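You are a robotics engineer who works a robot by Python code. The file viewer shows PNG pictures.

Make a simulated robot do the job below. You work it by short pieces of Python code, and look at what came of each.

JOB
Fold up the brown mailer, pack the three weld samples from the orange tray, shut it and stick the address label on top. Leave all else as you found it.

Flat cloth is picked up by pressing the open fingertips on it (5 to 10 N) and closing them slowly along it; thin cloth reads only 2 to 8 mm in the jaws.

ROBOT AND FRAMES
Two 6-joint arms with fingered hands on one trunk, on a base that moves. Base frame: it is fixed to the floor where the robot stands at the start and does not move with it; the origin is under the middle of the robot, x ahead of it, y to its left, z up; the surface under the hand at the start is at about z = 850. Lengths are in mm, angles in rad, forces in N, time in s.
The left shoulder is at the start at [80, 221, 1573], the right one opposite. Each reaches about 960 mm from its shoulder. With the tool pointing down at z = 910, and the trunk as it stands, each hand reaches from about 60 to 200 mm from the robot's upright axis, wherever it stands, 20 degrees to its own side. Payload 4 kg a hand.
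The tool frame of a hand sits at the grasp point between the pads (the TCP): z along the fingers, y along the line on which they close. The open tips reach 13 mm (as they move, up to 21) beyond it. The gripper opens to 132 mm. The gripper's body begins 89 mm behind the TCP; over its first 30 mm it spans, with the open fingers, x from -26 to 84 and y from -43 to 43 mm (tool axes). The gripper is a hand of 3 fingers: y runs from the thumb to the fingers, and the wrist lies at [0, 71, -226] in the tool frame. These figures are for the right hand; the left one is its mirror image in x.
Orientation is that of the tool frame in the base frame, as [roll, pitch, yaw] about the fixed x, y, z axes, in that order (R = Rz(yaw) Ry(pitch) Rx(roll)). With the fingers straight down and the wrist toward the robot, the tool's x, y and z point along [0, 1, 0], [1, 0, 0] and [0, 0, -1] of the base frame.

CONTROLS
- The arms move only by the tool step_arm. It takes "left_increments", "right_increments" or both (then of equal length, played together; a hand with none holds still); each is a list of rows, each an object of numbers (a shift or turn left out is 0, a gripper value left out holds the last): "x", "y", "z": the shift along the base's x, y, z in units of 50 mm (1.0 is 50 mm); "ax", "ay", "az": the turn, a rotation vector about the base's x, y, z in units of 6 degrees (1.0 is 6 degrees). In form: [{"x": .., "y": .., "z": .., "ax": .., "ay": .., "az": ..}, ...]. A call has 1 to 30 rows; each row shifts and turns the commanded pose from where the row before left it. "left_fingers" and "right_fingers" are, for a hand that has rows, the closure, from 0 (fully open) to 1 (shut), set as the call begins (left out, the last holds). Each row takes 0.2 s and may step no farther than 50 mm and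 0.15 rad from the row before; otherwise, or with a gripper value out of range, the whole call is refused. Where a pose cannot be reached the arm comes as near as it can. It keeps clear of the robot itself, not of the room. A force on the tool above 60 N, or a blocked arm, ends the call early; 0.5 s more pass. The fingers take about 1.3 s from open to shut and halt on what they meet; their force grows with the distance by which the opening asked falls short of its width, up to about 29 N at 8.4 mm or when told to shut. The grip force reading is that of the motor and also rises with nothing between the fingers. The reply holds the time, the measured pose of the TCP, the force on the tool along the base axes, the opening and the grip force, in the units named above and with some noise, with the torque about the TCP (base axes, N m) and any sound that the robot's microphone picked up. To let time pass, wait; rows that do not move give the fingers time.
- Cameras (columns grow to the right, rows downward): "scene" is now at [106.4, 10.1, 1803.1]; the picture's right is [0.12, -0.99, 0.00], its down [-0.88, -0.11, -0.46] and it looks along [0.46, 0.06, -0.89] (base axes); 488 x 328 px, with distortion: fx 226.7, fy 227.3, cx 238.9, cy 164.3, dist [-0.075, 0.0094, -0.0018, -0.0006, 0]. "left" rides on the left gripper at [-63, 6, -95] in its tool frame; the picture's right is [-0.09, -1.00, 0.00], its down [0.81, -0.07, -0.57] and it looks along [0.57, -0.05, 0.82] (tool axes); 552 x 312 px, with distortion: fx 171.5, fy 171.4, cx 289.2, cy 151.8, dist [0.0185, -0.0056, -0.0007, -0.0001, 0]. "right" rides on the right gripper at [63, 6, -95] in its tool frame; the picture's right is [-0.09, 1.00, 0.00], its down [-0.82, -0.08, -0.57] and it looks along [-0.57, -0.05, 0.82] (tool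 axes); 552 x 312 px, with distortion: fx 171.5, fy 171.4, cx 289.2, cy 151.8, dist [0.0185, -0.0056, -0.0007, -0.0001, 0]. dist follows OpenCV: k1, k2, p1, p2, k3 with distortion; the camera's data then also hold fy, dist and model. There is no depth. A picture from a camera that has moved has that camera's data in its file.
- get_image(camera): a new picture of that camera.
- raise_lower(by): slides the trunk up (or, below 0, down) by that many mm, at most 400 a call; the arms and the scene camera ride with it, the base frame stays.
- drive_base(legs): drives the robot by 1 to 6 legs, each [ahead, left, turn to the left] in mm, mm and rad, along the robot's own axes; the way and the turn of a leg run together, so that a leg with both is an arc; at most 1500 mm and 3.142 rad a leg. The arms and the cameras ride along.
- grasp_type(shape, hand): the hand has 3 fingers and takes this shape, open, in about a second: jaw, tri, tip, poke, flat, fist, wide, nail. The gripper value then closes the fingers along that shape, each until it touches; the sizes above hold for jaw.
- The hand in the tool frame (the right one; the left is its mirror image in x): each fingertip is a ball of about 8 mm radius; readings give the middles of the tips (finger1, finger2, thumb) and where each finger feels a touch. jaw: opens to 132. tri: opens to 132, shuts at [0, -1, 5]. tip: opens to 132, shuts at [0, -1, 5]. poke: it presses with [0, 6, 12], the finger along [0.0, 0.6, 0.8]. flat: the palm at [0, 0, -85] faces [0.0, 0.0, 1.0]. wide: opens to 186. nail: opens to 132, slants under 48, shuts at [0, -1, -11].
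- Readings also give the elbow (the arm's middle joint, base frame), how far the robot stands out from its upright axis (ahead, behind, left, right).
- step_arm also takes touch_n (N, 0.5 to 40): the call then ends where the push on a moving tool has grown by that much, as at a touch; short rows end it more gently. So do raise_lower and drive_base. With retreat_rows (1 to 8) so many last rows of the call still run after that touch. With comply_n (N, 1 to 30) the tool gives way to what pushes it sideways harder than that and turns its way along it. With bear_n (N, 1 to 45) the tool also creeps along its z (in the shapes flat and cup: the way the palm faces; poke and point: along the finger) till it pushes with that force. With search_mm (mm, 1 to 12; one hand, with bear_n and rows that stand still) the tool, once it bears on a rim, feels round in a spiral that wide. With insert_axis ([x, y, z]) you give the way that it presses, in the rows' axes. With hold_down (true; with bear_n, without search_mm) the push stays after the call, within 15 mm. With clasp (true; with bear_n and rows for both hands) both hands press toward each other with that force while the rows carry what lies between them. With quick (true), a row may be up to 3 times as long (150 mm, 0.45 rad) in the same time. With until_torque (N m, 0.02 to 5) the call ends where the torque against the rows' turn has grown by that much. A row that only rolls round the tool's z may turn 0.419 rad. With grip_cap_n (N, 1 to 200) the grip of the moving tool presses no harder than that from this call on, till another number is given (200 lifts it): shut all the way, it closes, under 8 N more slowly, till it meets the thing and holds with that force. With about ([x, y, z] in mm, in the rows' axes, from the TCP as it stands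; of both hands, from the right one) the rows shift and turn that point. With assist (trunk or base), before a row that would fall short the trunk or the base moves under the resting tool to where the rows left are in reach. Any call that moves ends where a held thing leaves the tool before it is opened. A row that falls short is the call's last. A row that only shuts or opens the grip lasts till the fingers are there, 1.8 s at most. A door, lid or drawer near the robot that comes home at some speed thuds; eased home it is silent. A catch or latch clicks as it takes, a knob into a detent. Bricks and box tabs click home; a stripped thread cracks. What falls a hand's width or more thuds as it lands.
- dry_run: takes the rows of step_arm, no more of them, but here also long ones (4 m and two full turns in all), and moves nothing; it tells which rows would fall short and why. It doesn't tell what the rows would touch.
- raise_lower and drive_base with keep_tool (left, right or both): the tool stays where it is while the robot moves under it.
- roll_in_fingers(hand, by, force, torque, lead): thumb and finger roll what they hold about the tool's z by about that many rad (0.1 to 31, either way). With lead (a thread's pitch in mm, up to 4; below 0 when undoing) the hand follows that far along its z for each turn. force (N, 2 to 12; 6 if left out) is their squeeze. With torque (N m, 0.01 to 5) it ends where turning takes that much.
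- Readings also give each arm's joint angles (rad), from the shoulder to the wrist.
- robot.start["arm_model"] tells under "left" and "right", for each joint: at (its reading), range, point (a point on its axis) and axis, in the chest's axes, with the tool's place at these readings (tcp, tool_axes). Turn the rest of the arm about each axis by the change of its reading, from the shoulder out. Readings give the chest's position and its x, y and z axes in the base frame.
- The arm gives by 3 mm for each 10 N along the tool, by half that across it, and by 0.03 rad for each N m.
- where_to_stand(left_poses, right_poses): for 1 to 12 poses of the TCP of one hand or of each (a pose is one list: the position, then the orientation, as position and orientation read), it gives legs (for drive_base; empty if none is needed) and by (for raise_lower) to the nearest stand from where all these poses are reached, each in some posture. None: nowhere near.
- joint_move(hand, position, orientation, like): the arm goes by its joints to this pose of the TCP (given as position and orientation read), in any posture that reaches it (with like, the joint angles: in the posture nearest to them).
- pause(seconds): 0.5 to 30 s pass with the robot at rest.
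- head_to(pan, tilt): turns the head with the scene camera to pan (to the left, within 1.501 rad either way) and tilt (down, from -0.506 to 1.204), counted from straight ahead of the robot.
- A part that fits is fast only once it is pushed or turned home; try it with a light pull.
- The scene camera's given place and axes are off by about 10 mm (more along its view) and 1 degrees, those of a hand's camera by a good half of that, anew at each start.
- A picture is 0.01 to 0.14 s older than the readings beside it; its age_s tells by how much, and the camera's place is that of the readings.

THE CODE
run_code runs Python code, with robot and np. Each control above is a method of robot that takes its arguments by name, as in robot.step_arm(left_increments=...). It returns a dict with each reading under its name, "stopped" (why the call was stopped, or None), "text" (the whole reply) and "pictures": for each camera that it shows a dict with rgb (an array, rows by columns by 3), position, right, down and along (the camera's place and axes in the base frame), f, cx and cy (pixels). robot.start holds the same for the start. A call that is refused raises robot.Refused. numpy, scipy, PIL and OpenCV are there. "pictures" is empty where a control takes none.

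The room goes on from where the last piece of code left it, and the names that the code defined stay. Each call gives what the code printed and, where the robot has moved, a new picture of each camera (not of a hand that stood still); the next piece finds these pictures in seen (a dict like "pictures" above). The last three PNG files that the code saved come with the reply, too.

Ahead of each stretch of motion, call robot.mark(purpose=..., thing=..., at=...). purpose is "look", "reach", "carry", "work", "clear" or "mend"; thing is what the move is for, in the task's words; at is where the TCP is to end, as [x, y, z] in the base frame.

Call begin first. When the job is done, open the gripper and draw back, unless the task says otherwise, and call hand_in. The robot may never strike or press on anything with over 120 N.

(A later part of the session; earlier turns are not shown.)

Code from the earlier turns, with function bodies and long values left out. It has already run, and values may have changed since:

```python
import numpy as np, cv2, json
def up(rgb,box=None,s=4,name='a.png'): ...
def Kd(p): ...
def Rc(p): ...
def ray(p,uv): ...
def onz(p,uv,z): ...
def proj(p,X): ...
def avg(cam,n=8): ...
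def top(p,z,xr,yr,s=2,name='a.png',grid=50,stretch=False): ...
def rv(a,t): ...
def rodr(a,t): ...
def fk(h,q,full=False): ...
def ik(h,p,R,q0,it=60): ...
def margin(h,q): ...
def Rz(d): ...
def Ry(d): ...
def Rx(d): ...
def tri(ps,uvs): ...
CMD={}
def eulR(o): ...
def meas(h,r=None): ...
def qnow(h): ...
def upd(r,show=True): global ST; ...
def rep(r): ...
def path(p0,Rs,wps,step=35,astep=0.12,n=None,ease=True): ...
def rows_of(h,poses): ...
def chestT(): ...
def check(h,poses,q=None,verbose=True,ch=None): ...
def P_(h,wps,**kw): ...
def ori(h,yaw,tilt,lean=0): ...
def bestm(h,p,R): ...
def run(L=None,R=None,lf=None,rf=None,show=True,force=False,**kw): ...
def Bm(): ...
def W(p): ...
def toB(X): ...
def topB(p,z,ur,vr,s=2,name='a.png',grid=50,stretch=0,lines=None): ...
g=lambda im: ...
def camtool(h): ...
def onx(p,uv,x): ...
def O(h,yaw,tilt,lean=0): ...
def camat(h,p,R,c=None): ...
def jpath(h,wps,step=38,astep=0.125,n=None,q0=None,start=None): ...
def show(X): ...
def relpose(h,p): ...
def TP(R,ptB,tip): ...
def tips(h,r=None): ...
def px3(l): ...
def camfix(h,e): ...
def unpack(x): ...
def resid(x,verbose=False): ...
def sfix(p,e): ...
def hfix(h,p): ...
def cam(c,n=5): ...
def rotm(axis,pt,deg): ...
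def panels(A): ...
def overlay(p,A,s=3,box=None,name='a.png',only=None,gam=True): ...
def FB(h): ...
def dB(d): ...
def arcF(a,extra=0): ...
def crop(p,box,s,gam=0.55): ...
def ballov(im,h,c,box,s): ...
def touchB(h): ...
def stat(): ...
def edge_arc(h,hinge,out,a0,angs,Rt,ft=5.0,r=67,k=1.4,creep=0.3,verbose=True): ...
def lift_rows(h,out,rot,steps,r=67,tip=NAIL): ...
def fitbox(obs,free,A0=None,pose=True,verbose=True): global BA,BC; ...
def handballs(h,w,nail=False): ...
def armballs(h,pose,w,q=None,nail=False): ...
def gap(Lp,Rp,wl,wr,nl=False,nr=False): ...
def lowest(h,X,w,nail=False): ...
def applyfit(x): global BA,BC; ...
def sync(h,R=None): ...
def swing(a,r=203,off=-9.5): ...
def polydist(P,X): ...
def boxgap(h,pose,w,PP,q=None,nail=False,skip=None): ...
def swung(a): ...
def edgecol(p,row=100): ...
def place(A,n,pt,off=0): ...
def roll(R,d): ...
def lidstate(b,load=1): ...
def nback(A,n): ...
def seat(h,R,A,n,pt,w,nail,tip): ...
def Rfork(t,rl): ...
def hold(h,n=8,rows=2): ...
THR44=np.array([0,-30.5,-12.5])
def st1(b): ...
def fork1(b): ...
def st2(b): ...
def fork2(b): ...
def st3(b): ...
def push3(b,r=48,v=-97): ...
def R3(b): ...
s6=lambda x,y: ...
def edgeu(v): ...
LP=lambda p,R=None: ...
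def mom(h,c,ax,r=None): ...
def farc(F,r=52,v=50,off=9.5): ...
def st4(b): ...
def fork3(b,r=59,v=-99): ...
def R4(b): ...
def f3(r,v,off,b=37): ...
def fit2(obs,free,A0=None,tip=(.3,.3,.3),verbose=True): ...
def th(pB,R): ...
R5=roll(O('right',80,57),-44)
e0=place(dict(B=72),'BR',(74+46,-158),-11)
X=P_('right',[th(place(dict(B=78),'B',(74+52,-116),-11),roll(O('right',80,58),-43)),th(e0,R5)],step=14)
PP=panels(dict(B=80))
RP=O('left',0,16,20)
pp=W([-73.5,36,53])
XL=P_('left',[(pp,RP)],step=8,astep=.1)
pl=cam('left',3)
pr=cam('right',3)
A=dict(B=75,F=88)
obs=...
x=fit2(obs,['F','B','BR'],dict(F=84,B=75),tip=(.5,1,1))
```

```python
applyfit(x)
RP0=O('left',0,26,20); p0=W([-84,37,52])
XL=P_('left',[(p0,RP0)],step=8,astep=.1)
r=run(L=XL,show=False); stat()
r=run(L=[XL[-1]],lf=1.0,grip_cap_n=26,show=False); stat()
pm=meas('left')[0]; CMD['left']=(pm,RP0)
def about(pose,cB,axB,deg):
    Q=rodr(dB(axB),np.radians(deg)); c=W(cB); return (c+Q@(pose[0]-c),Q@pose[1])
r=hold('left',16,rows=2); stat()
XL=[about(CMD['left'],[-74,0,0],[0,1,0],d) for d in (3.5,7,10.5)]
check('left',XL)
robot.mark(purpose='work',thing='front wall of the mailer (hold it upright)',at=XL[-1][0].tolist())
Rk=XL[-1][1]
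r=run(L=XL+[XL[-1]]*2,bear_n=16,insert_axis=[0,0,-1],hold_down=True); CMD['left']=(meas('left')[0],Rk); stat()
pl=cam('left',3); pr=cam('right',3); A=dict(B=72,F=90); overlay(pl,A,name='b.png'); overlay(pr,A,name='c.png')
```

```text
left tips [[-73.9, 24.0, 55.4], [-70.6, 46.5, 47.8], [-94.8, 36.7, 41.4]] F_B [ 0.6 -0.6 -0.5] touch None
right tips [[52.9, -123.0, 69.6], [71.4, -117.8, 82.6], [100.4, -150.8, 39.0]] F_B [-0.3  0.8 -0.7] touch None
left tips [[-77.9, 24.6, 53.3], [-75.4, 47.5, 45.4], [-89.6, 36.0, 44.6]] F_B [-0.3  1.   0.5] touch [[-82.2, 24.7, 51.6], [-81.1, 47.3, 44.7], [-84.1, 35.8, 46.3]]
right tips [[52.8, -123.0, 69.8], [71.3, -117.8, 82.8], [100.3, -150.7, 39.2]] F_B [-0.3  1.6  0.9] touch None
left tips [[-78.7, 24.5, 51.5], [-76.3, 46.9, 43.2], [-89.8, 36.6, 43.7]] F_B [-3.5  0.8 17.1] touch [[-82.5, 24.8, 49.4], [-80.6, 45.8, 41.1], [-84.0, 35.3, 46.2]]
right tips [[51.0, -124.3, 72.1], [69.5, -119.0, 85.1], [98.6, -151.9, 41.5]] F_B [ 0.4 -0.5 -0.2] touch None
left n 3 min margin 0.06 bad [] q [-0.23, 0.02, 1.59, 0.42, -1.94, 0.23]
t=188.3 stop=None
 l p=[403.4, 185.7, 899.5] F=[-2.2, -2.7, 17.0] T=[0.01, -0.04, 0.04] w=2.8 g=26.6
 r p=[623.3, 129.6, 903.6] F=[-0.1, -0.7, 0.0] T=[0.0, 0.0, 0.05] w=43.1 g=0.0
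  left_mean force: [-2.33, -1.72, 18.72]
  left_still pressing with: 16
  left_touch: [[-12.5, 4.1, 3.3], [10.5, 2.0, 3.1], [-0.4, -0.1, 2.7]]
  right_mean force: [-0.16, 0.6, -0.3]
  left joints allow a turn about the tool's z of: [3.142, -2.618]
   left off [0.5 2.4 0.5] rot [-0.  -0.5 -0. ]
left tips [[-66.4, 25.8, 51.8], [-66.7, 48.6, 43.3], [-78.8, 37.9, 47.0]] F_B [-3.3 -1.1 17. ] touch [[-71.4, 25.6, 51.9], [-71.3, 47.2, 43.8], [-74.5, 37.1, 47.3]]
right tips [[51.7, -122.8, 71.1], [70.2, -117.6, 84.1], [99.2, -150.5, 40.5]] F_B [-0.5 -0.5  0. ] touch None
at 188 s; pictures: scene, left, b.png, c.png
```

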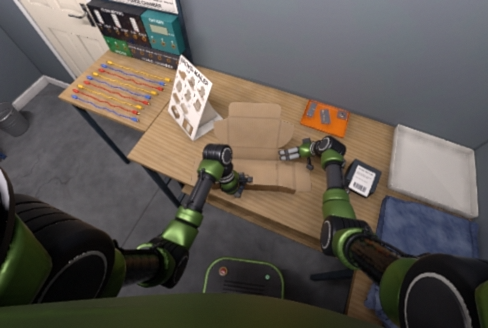

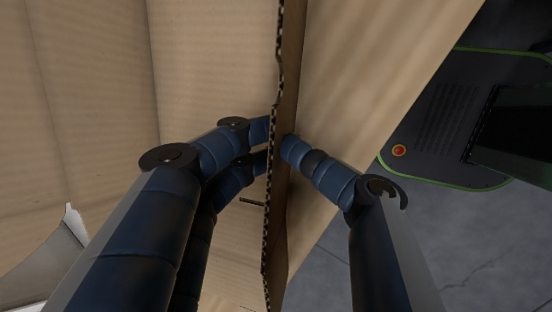

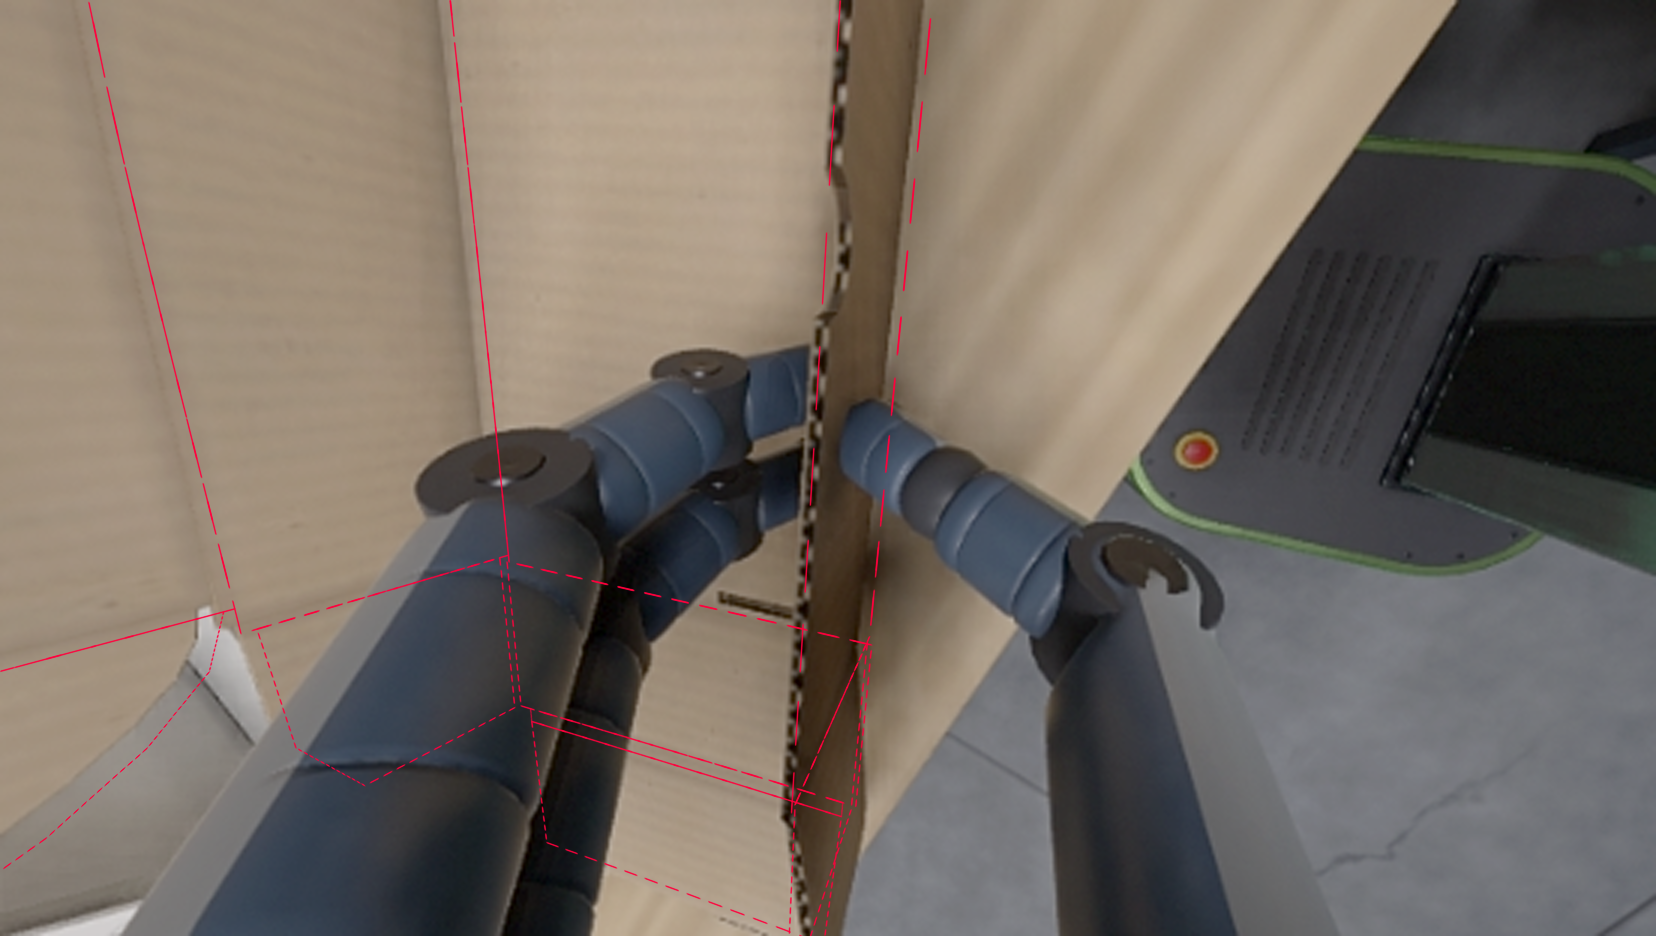

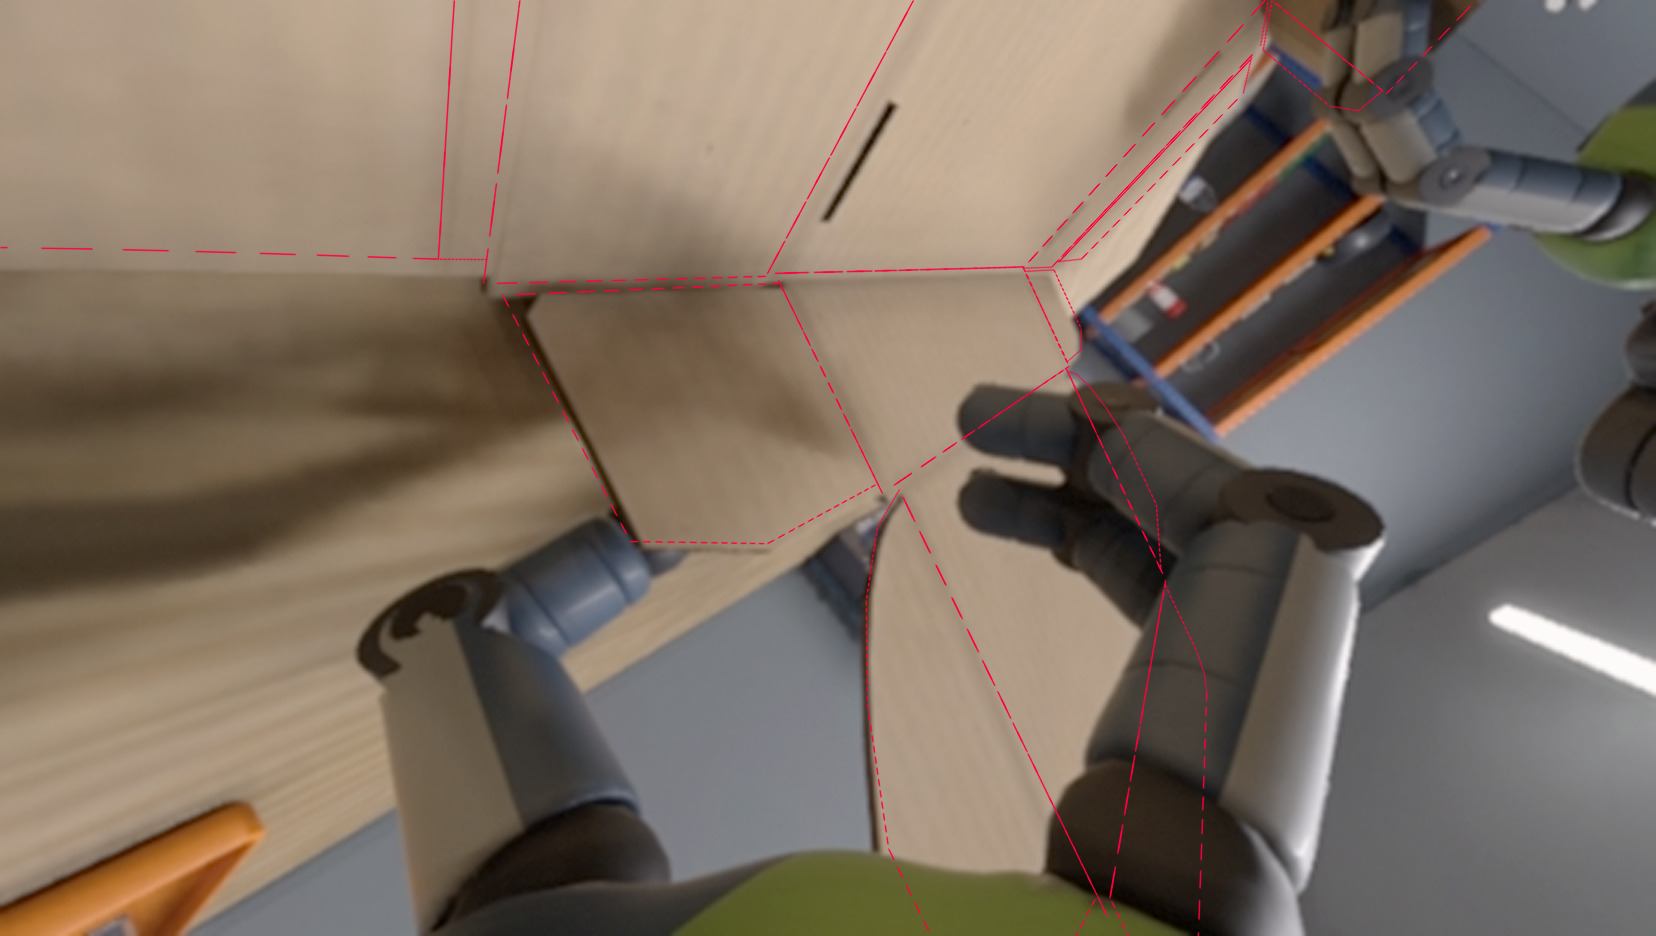

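```python
def stE(t): return dict(F=90,B=np.interp(t,[0,25,70,110,140],[72,84,86,80,74]),BR=t)
def RE(t): return roll(O('right',np.interp(t,[0,60,140],[80,80,78]),np.interp(t,[0,60,140],[57,52,48])),np.interp(t,[0,50,140],[-44,-20,-5]))
def ear1(t,r=40,d=46): return th(place(stE(t),'BR',(74+r,-112.5-d),-10),RE(t))
ts=[8,22,38,55,72,90,107,124,140]
X=[ear1(t) for t in ts]; qs,_,_=check('right',X)
for t,p,q in zip(ts,X,qs): PP=panels(stE(t)); print(t,toB(p[0]+p[1]@THR44).round(),boxgap('right',p,44,{k:PP[k] for k in('B','BR','DR','lid','F','FR')},q,True,[20]),lowest('right',[p],44,True))
print(gap(None,X,2,44,False,True))
```

```text
right n 9 min margin 0.58 bad [] q [-0.16, 0.32, 1.2, 0.12, -1.42, -1.36]
8 [  87. -159.   39.] {'B': 24, 'BR': 5, 'DR': 22, 'lid': 27, 'F': 96, 'FR': 69} [23]
22 [  71. -159.   42.] {'B': 26, 'BR': 6, 'DR': 22, 'lid': 26, 'F': 92, 'FR': 58} [25]
38 [  57. -155.   43.] {'B': 29, 'BR': 8, 'DR': 25, 'lid': 26, 'F': 89, 'FR': 50} [25]
55 [  45. -147.   43.] {'B': 33, 'BR': 9, 'DR': 28, 'lid': 29, 'F': 77, 'FR': 46} [26]
72 [  36. -136.   44.] {'B': 37, 'BR': 11, 'DR': 34, 'lid': 33, 'F': 65, 'FR': 39} [27]
90 [  33. -123.   46.] {'B': 41, 'BR': 11, 'DR': 43, 'lid': 37, 'F': 55, 'FR': 39} [30]
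107 [  34. -109.   48.] {'B': 38, 'BR': 11, 'DR': 48, 'lid': 37, 'F': 49, 'FR': 44} [32]
124 [ 40. -95.  50.] {'B': 35, 'BR': 10, 'DR': 44, 'lid': 33, 'F': 51, 'FR': 52} [34]
140 [ 49. -84.  50.] {'B': 29, 'BR': 8, 'DR': 40, 'lid': 26, 'F': 58, 'FR': 59} [35]
[171, 161, 151, 140, 127, 116, 108, 104, 104]
at 188 s; pictures: none, as the robot has not moved
```

```python
robot.mark(purpose='work',thing='right rear ear of the mailer (fold it in)',at=X[-1][0].tolist())
r=run(R=X[:8]+[X[7]]*2,show=False); print(r['stopped'],r['clock']); stat(); print(r.get('right_mean force'))
pl=cam('left',3); pr=cam('right',3); A=stE(124); overlay(pl,A,name='b.png'); overlay(pr,A,name='c.png')
```

```text
None 190.5
left tips [[-66.5, 25.8, 51.8], [-66.8, 48.6, 43.3], [-78.9, 37.9, 47.0]] F_B [-1.7 -0.4 17. ] touch [[-72.0, 25.7, 52.1], [-71.5, 48.2, 44.1], [-74.5, 37.0, 46.0]]
right tips [[28.2, -49.2, 96.1], [51.1, -52.8, 97.8], [40.3, -92.5, 53.2]] F_B [-0.2 -1.2  0.7] touch [None, None, [46.8, -84.5, 45.8]]
[0.07, -0.51, -0.1]
at 190 s; pictures: scene, right, b.png, c.png
```

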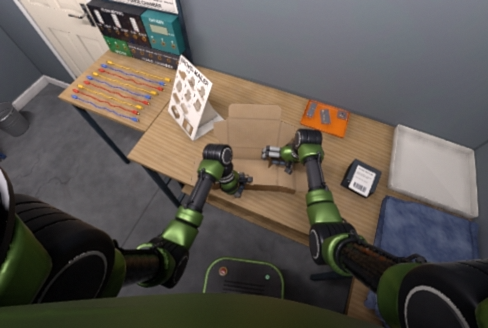

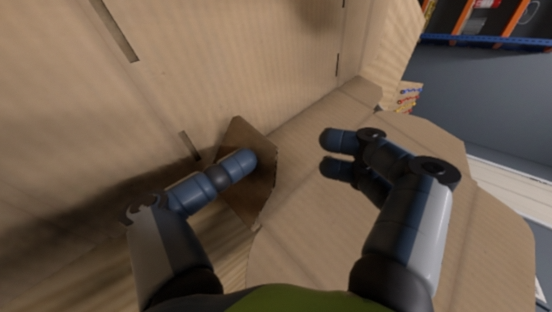

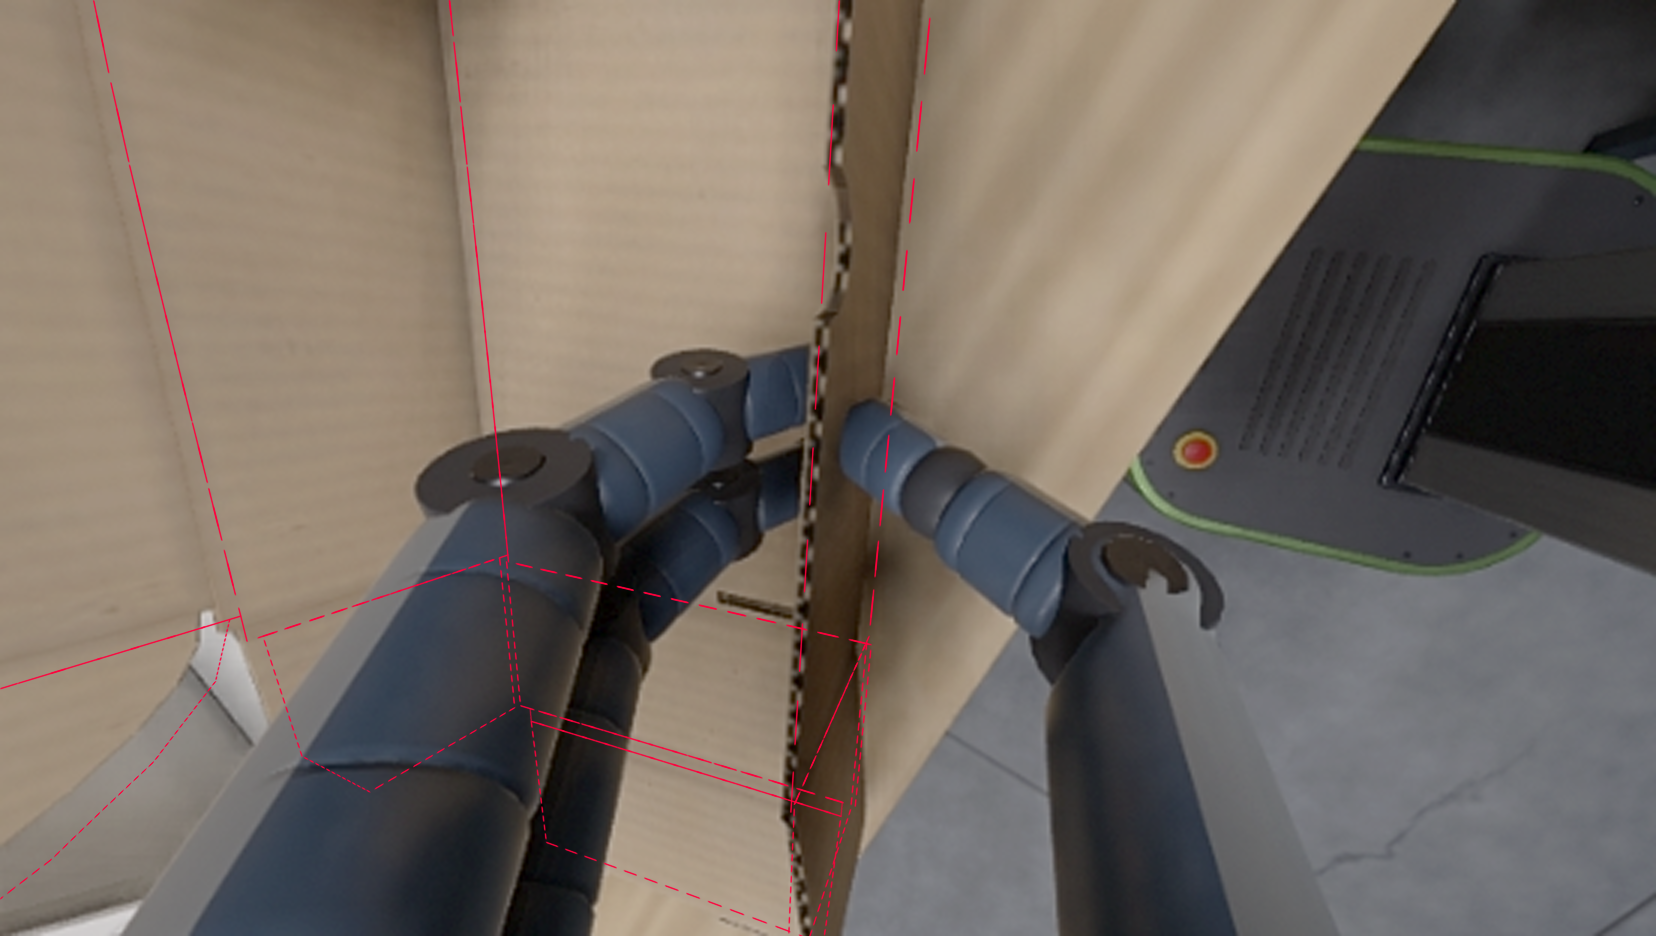

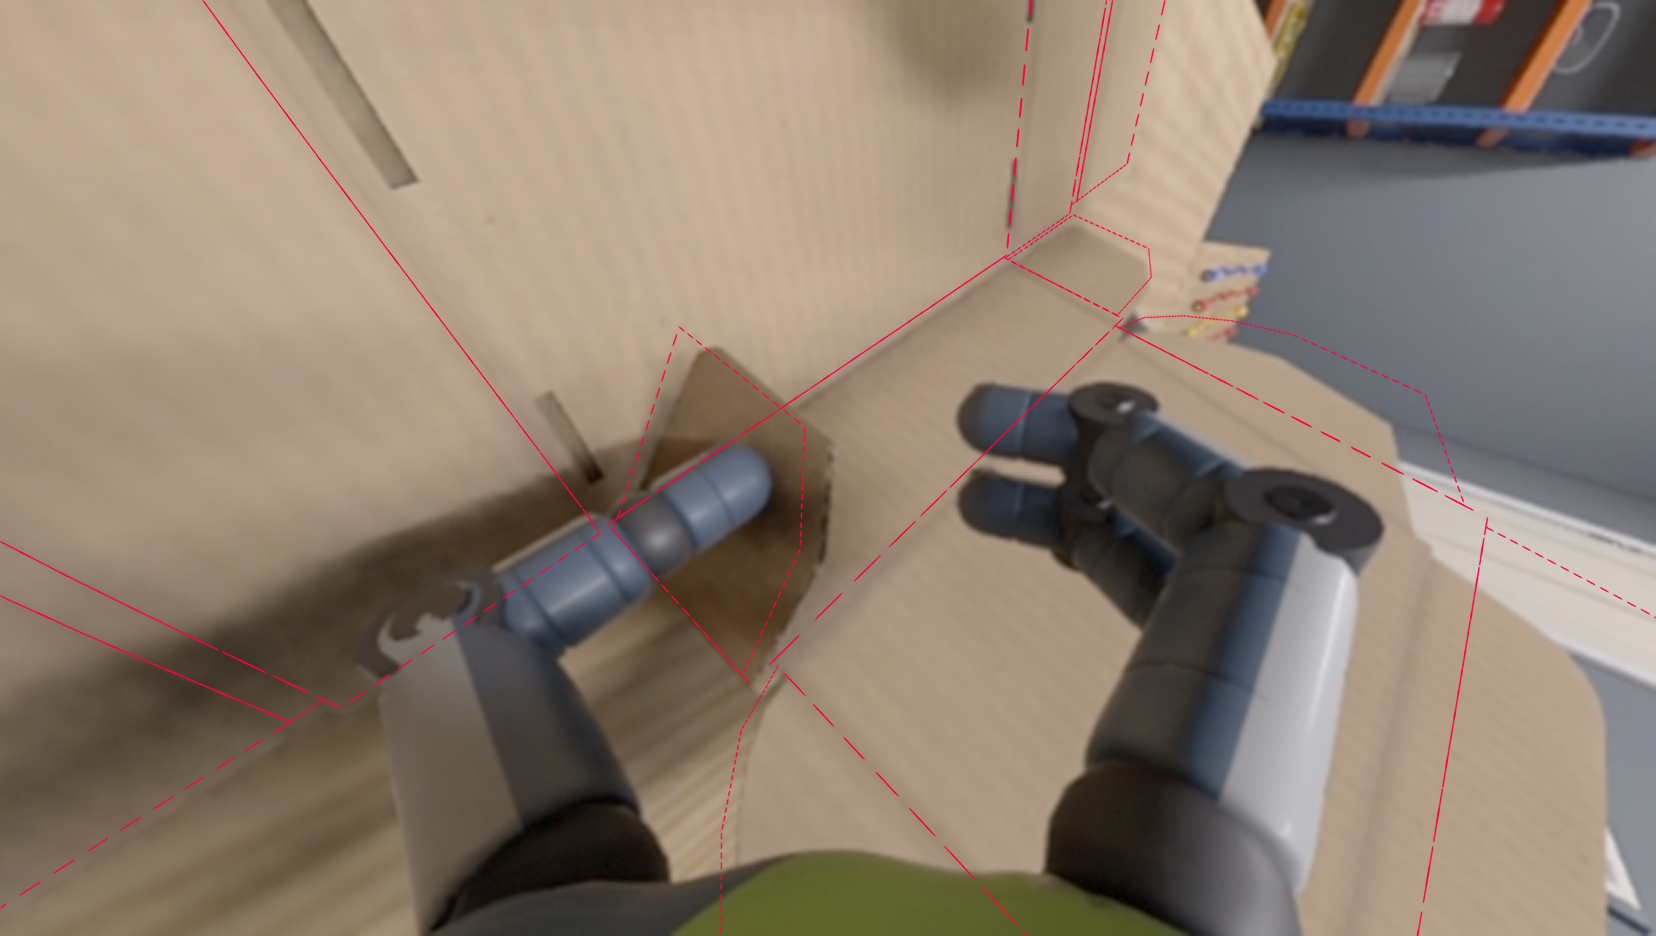

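```python
RF=O('right',58,48)
def ear2(t,r=40,d=46,off=-10): 
    R=O('right',np.interp(t,[-12,130],[55,64]),48); return th(place(dict(F=90,FR=t),'FR',(-74-r,-112.5-d),off),R)
X=[ear1(t) for t in (107,88,70)]
X+=path(*X[-1],[th([10,-160,54],roll(O('right',72,50),-10)),th([-66,-172,76],RF),th([-100,-165,64],RF),ear2(-12,off=-16)],step=30)
qs,_,_=check('right',X); PP=panels(dict(F=90,B=73,BR=80,FR=-12))
for p,q in zip(X,qs): print(toB(p[0]+p[1]@THR44).round(),boxgap('right',p,44,{k:PP[k] for k in('BR','F','FR')},q,True),lowest('right',[p],44,True))
ts2=[5,22,40,58,76,94,112,128]; X2=[ear2(t) for t in ts2]; qs,_,_=check('right',X+X2)
for t,p in zip(ts2,X2): PP=panels(dict(F=90,B=73,BR=80,FR=t)); print(t,toB(p[0]+p[1]@THR44).round(),boxgap('right',p,44,{k:PP[k] for k in('BR','F','FR')},None,True,[20]))
print(gap(None,X+X2,2,44,False,True))
```

```text
right n 11 min margin 0.39 bad [] q [-0.02, -0.16, 1.75, 0.12, -1.51, -1.02]
[  34. -109.   48.] {'BR': -7, 'F': 49, 'FR': 47} [32]
[  33. -124.   46.] {'BR': -5, 'F': 55, 'FR': 44} [29]
[  37. -138.   44.] {'BR': 8, 'F': 66, 'FR': 45} [27]
[  24. -148.   48.] {'BR': 16, 'F': 69, 'FR': 46} [32]
[  12. -159.   53.] {'BR': 21, 'F': 72, 'FR': 52} [37]
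[  -9. -163.   59.] {'BR': 29, 'F': 62, 'FR': 58} [43]
[ -30. -167.   65.] {'BR': 42, 'F': 54, 'FR': 39} [49]
[ -51. -170.   72.] {'BR': 57, 'F': 49, 'FR': 23} [56]
[ -74. -170.   73.] {'BR': 73, 'F': 44, 'FR': 10} [58]
[ -98. -165.   65.] {'BR': 89, 'F': 34, 'FR': 6} [50]
[ -99. -154.   41.] {'BR': 80, 'F': 11, 'FR': 7} [26]
right n 19 min margin 0.39 bad [] q [-0.17, 0.05, 1.52, 0.12, -1.5, -1.03]
5 [ -80. -159.   41.] {'BR': 62, 'F': 10, 'FR': 7}
22 [ -66. -159.   41.] {'BR': 49, 'F': 18, 'FR': 9}
40 [ -52. -154.   41.] {'BR': 36, 'F': 29, 'FR': 11}
58 [ -40. -145.   41.] {'BR': 28, 'F': 39, 'FR': 11}
76 [ -32. -133.   41.] {'BR': 27, 'F': 38, 'FR': 11}
94 [ -27. -119.   41.] {'BR': 36, 'F': 34, 'FR': 9}
112 [ -28. -105.   41.] {'BR': 36, 'F': 26, 'FR': 7}
128 [-32. -92.  41.] {'BR': 44, 'F': 17, 'FR': 5}
[108, 117, 128, 130, 132, 128, 124, 121, 117, 109, 102, 109, 112, 112, 108, 102, 93, 82, 70]
at 190 s; pictures: none, as the robot has not moved
```

```python
X=[ear1(t) for t in (107,88,70)]
X+=path(*X[-1],[th([10,-160,56],roll(O('right',72,50),-10)),th([-64,-174,80],RF),th([-103,-167,68],RF),ear2(-12,off=-17)],step=30)
robot.mark(purpose='reach',thing='right front ear of the mailer',at=X[-1][0].tolist())
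r=run(R=X,show=False); print(r['stopped'],r['clock']); stat()
pr=cam('right',3); A=dict(F=90,B=73,BR=80,FR=-12); overlay(pr,A,name='c.png')
```

```text
None 193.2
left tips [[-66.6, 25.8, 51.8], [-66.9, 48.6, 43.3], [-79.1, 37.9, 47.0]] F_B [-1.9 -0.1 15.6] touch [[-71.5, 26.1, 51.4], [-71.8, 46.9, 44.6], [-73.8, 37.4, 47.0]]
right tips [[-87.1, -109.7, 86.2], [-68.7, -123.9, 85.6], [-101.7, -151.5, 41.3]] F_B [-0.  -0.6 -0.4] touch None
at 193 s; pictures: scene, right, c.png
```

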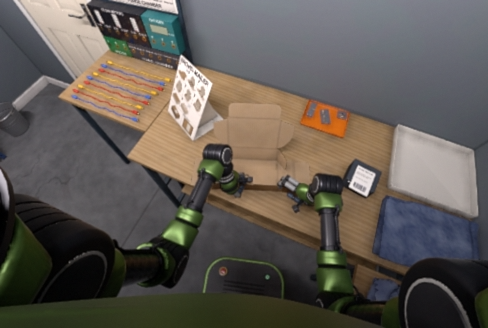

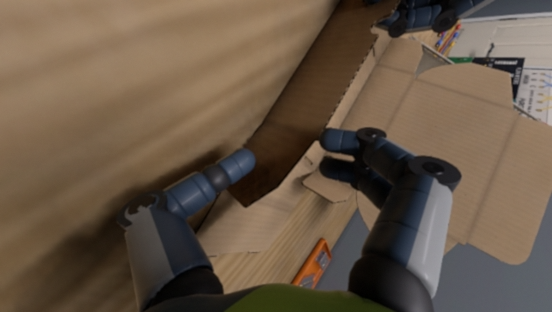

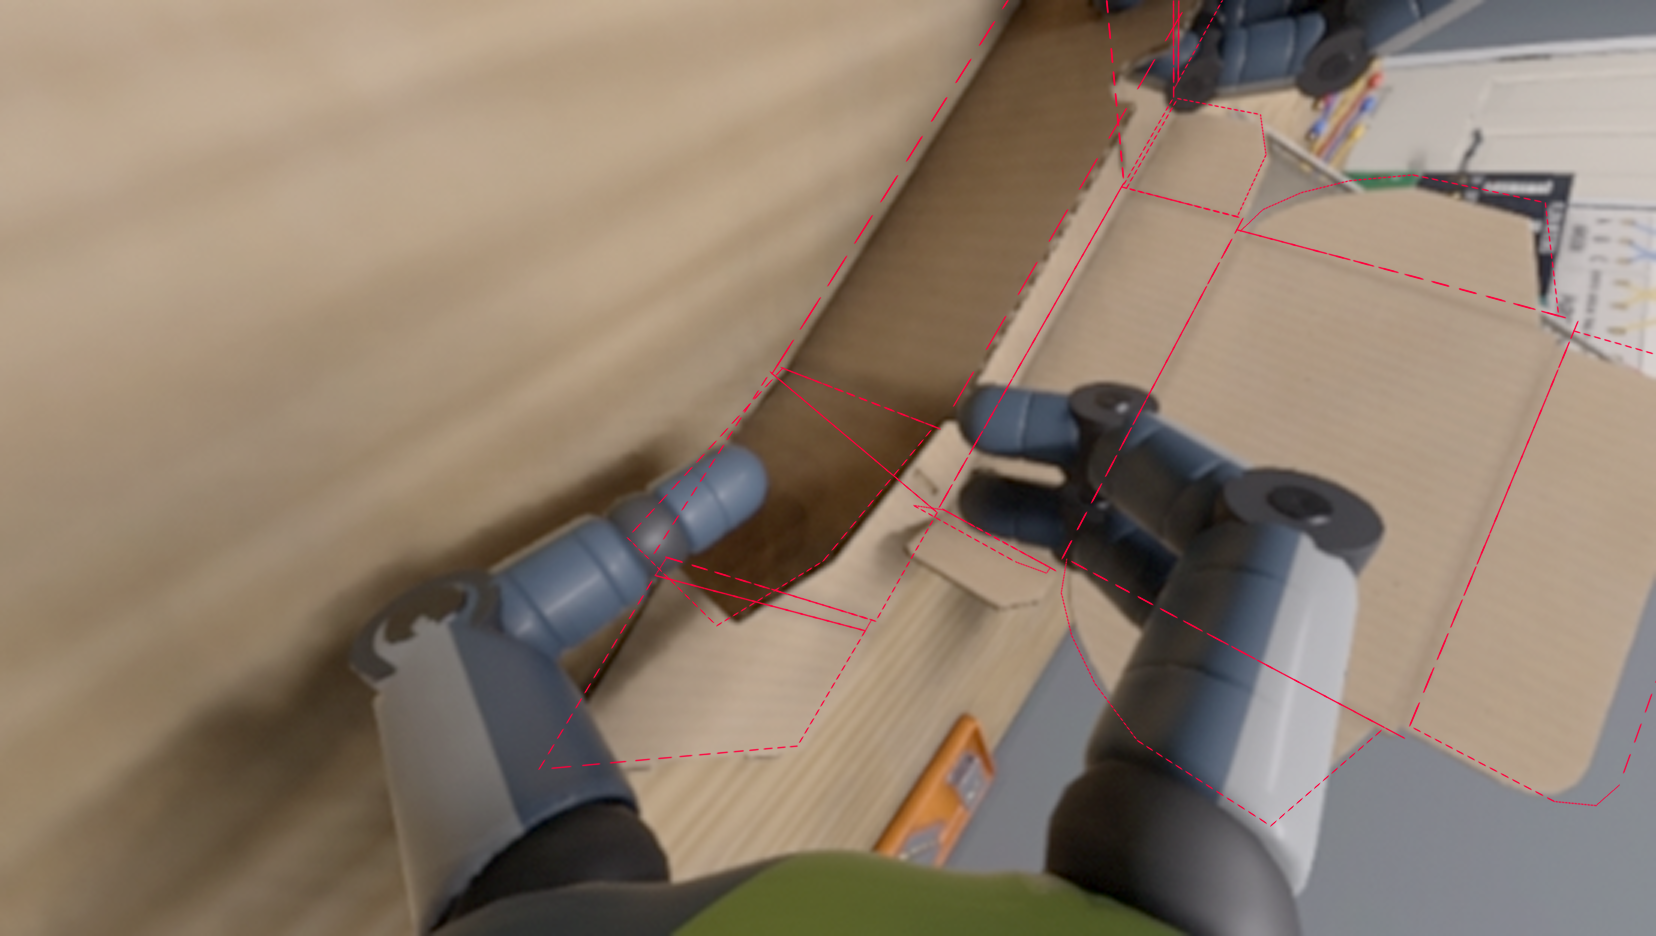

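```python
obs=[(pr,'BR',(124,-182,0),(1000,607)),(pr,'BR',(83,-182,0),(906,549)),(pr,'BR',(137,-156,0),(1040,600)),(pr,'lid',(142,104.5),(1238,235)),(pr,'lid',(288,104.5),(1543,318)),(pr,'lid',(288,-104.5),(1400,738)),(pr,'BL',(124,182),(1258,120)),
(pr,'FR',(-124,-182,-1),(733,619)),(pr,'FR',(-137,-156,-1),(830,560)),(pr,'F',(-141,-11,-1),(1128,103)),(pr,'F',((-74,-100,-1),(-74,100,-1)),(1020,3)),(pr,'F',((-74,-100,-1),(-74,100,-1)),(810,335)),(pr,'SR2',(67.5,-256),(797,748)),(pr,'base',(24,-109.3),(917,470)),(pr,'base',(54,-109.3),(936,492))]
x=fit2(obs,['F','B','BR','lid','FR','SR'],dict(F=90,B=73,BR=55,FR=-12),tip=(1,1,1))
```

```text
shift [ 5.2  0.5 -0.9] pitch,roll,lift [ 0.4 -1.   0.3] {'F': 85.9, 'B': 75.2, 'BR': 63.2, 'lid': -7.1, 'FR': -8.9, 'SR': -2.6} res [-0.9 -1.   1.4  1.6 -0.3 -0.5 -0.2 -0.7  2.8  5.2 -0.5 -1.5 -0.4  0.6
 -0.5  1.3  1.3 -1.9 -0.1 -0.2  0.6  0.5  0.5 -0.4 -1.1  1.2  0.1  1.1]
at 193 s; pictures: none, as the robot has not moved
```

```python
applyfit(np.array([2.5,0,-0.4]))
def ear2(t,r=40,d=46,off=-9.5): 
    R=O('right',np.interp(t,[-12,100,150],[55,64,78]),48); return th(place(dict(F=90,FR=t),'FR',(-74-r,-112.5-d),off),R)
ts2=[2,20,39,58,77,96,115,132,146]; X2=[ear2(t) for t in ts2]; check('right',X2); print(gap(None,X2,2,44,False,True))
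robot.mark(purpose='work',thing='right front ear of the mailer (fold it in)',at=X2[-1][0].tolist())
r=run(R=X2+[X2[-1]]*3,show=False); print(r['stopped'],r['clock']); stat(); print(np.array(r.get('right_mean force'))@Bm())
pr=cam('right',3); A=dict(F=90,B=75,BR=60,FR=146,lid=-5); overlay(pr,A,name='c.png')
```

```text
right n 9 min margin 0.49 bad [] q [-0.18, 0.09, 1.48, 0.13, -1.52, -1.24]
[108, 111, 112, 108, 102, 92, 78, 64, 52]
None 195.9
left tips [[-69.1, 25.4, 51.7], [-69.6, 48.2, 43.2], [-81.7, 37.4, 46.9]] F_B [-2.1 -0.4 15.8] touch [[-74.0, 25.6, 52.0], [-74.3, 47.2, 43.3], [-77.0, 36.9, 46.6]]
right tips [[-42.6, -33.0, 86.9], [-20.2, -39.3, 86.2], [-40.7, -77.1, 42.1]] F_B [ 0.4 -0.9  0.4] touch [None, None, [-46.7, -71.7, 41.4]]
[ 0.2 -0.4 -0.3]
at 196 s; pictures: scene, right, c.png
```

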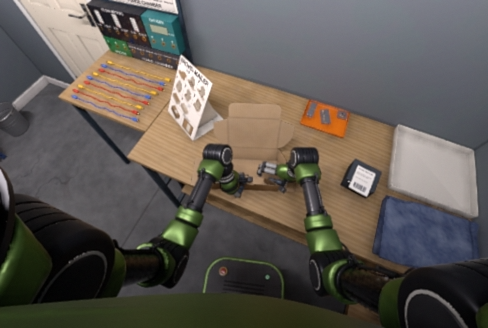

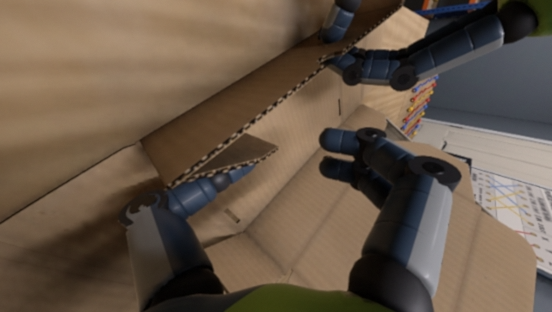

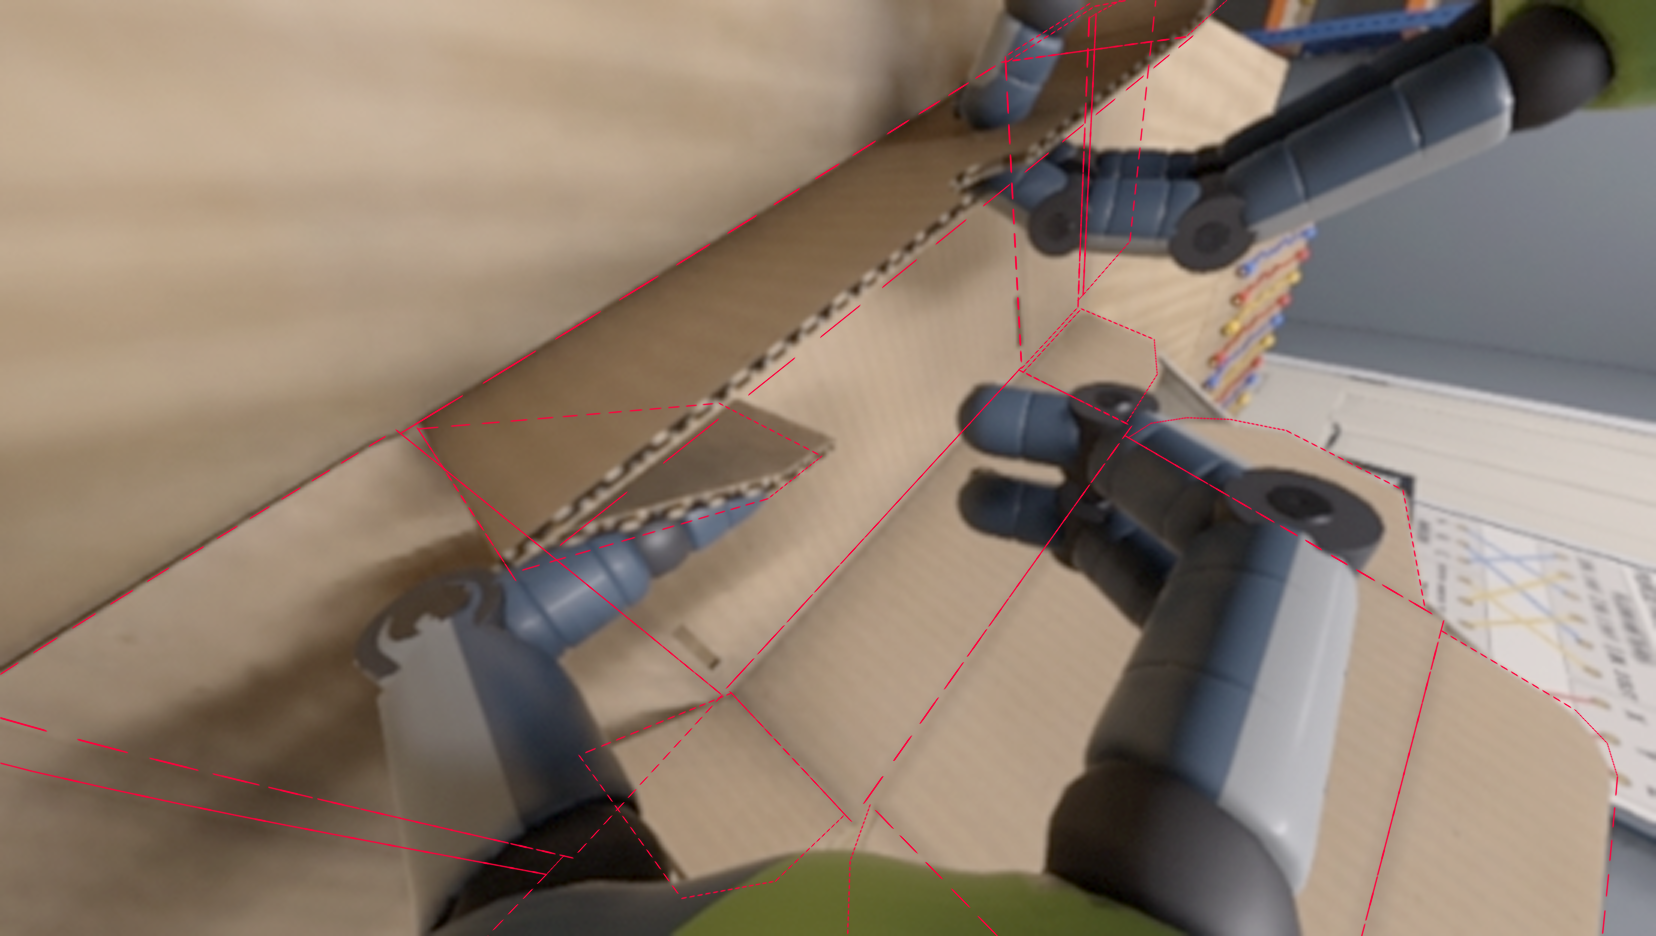

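```python
def ear2(t,r=40,d=46,off=-9.5): 
    R=O('right',np.interp(t,[-12,100,150,166],[55,64,78,84]),48); return th(place(dict(F=89,FR=t),'FR',(-74-r,-112.5-d),off),R)
X2=[ear2(156),ear2(165)]; print(gap(None,X2,2,44,False,True))
r=run(R=X2+[X2[-1]]*4,show=False); print(r['stopped'],r['clock']); stat(); print(np.array(r.get('right_mean force'))@Bm())
pr=cam('right',3); A=dict(F=89,B=75,BR=60,FR=165,lid=-5); overlay(pr,A,name='b.png')
X2=[ear2(t) for t in (146,126,106,86,66)]
r=run(R=X2+[X2[-1]],show=False); stat()
pr=cam('right',3); A=dict(F=89,B=75,BR=60,FR=80,lid=-5); overlay(pr,A,name='c.png')
```

```text
[42, 35]
None 197.2
left tips [[-69.2, 25.4, 51.7], [-69.7, 48.2, 43.2], [-81.8, 37.4, 46.9]] F_B [-1.7 -1.1 16.5] touch [[-73.9, 25.5, 51.9], [-74.7, 47.8, 43.6], [-76.8, 37.6, 47.0]]
right tips [[-61.7, -24.2, 86.7], [-38.8, -27.9, 86.0], [-54.6, -68.0, 41.9]] F_B [ 0.8 -0.5  0.1] touch [None, None, [-61.8, -66.1, 41.4]]
[ 0.3 -0.5 -0.4]
left tips [[-69.2, 25.4, 51.7], [-69.6, 48.2, 43.2], [-81.7, 37.4, 46.9]] F_B [-2.  -0.3 16.8] touch [[-74.3, 25.2, 52.2], [-73.9, 46.5, 44.0], [-77.3, 37.0, 47.0]]
right tips [[-27.4, -91.7, 88.1], [-7.6, -103.8, 87.4], [-37.2, -134.6, 43.0]] F_B [-0.2  0.5  0.9] touch None
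at 199 s; pictures: scene, right, b.png, c.png
```

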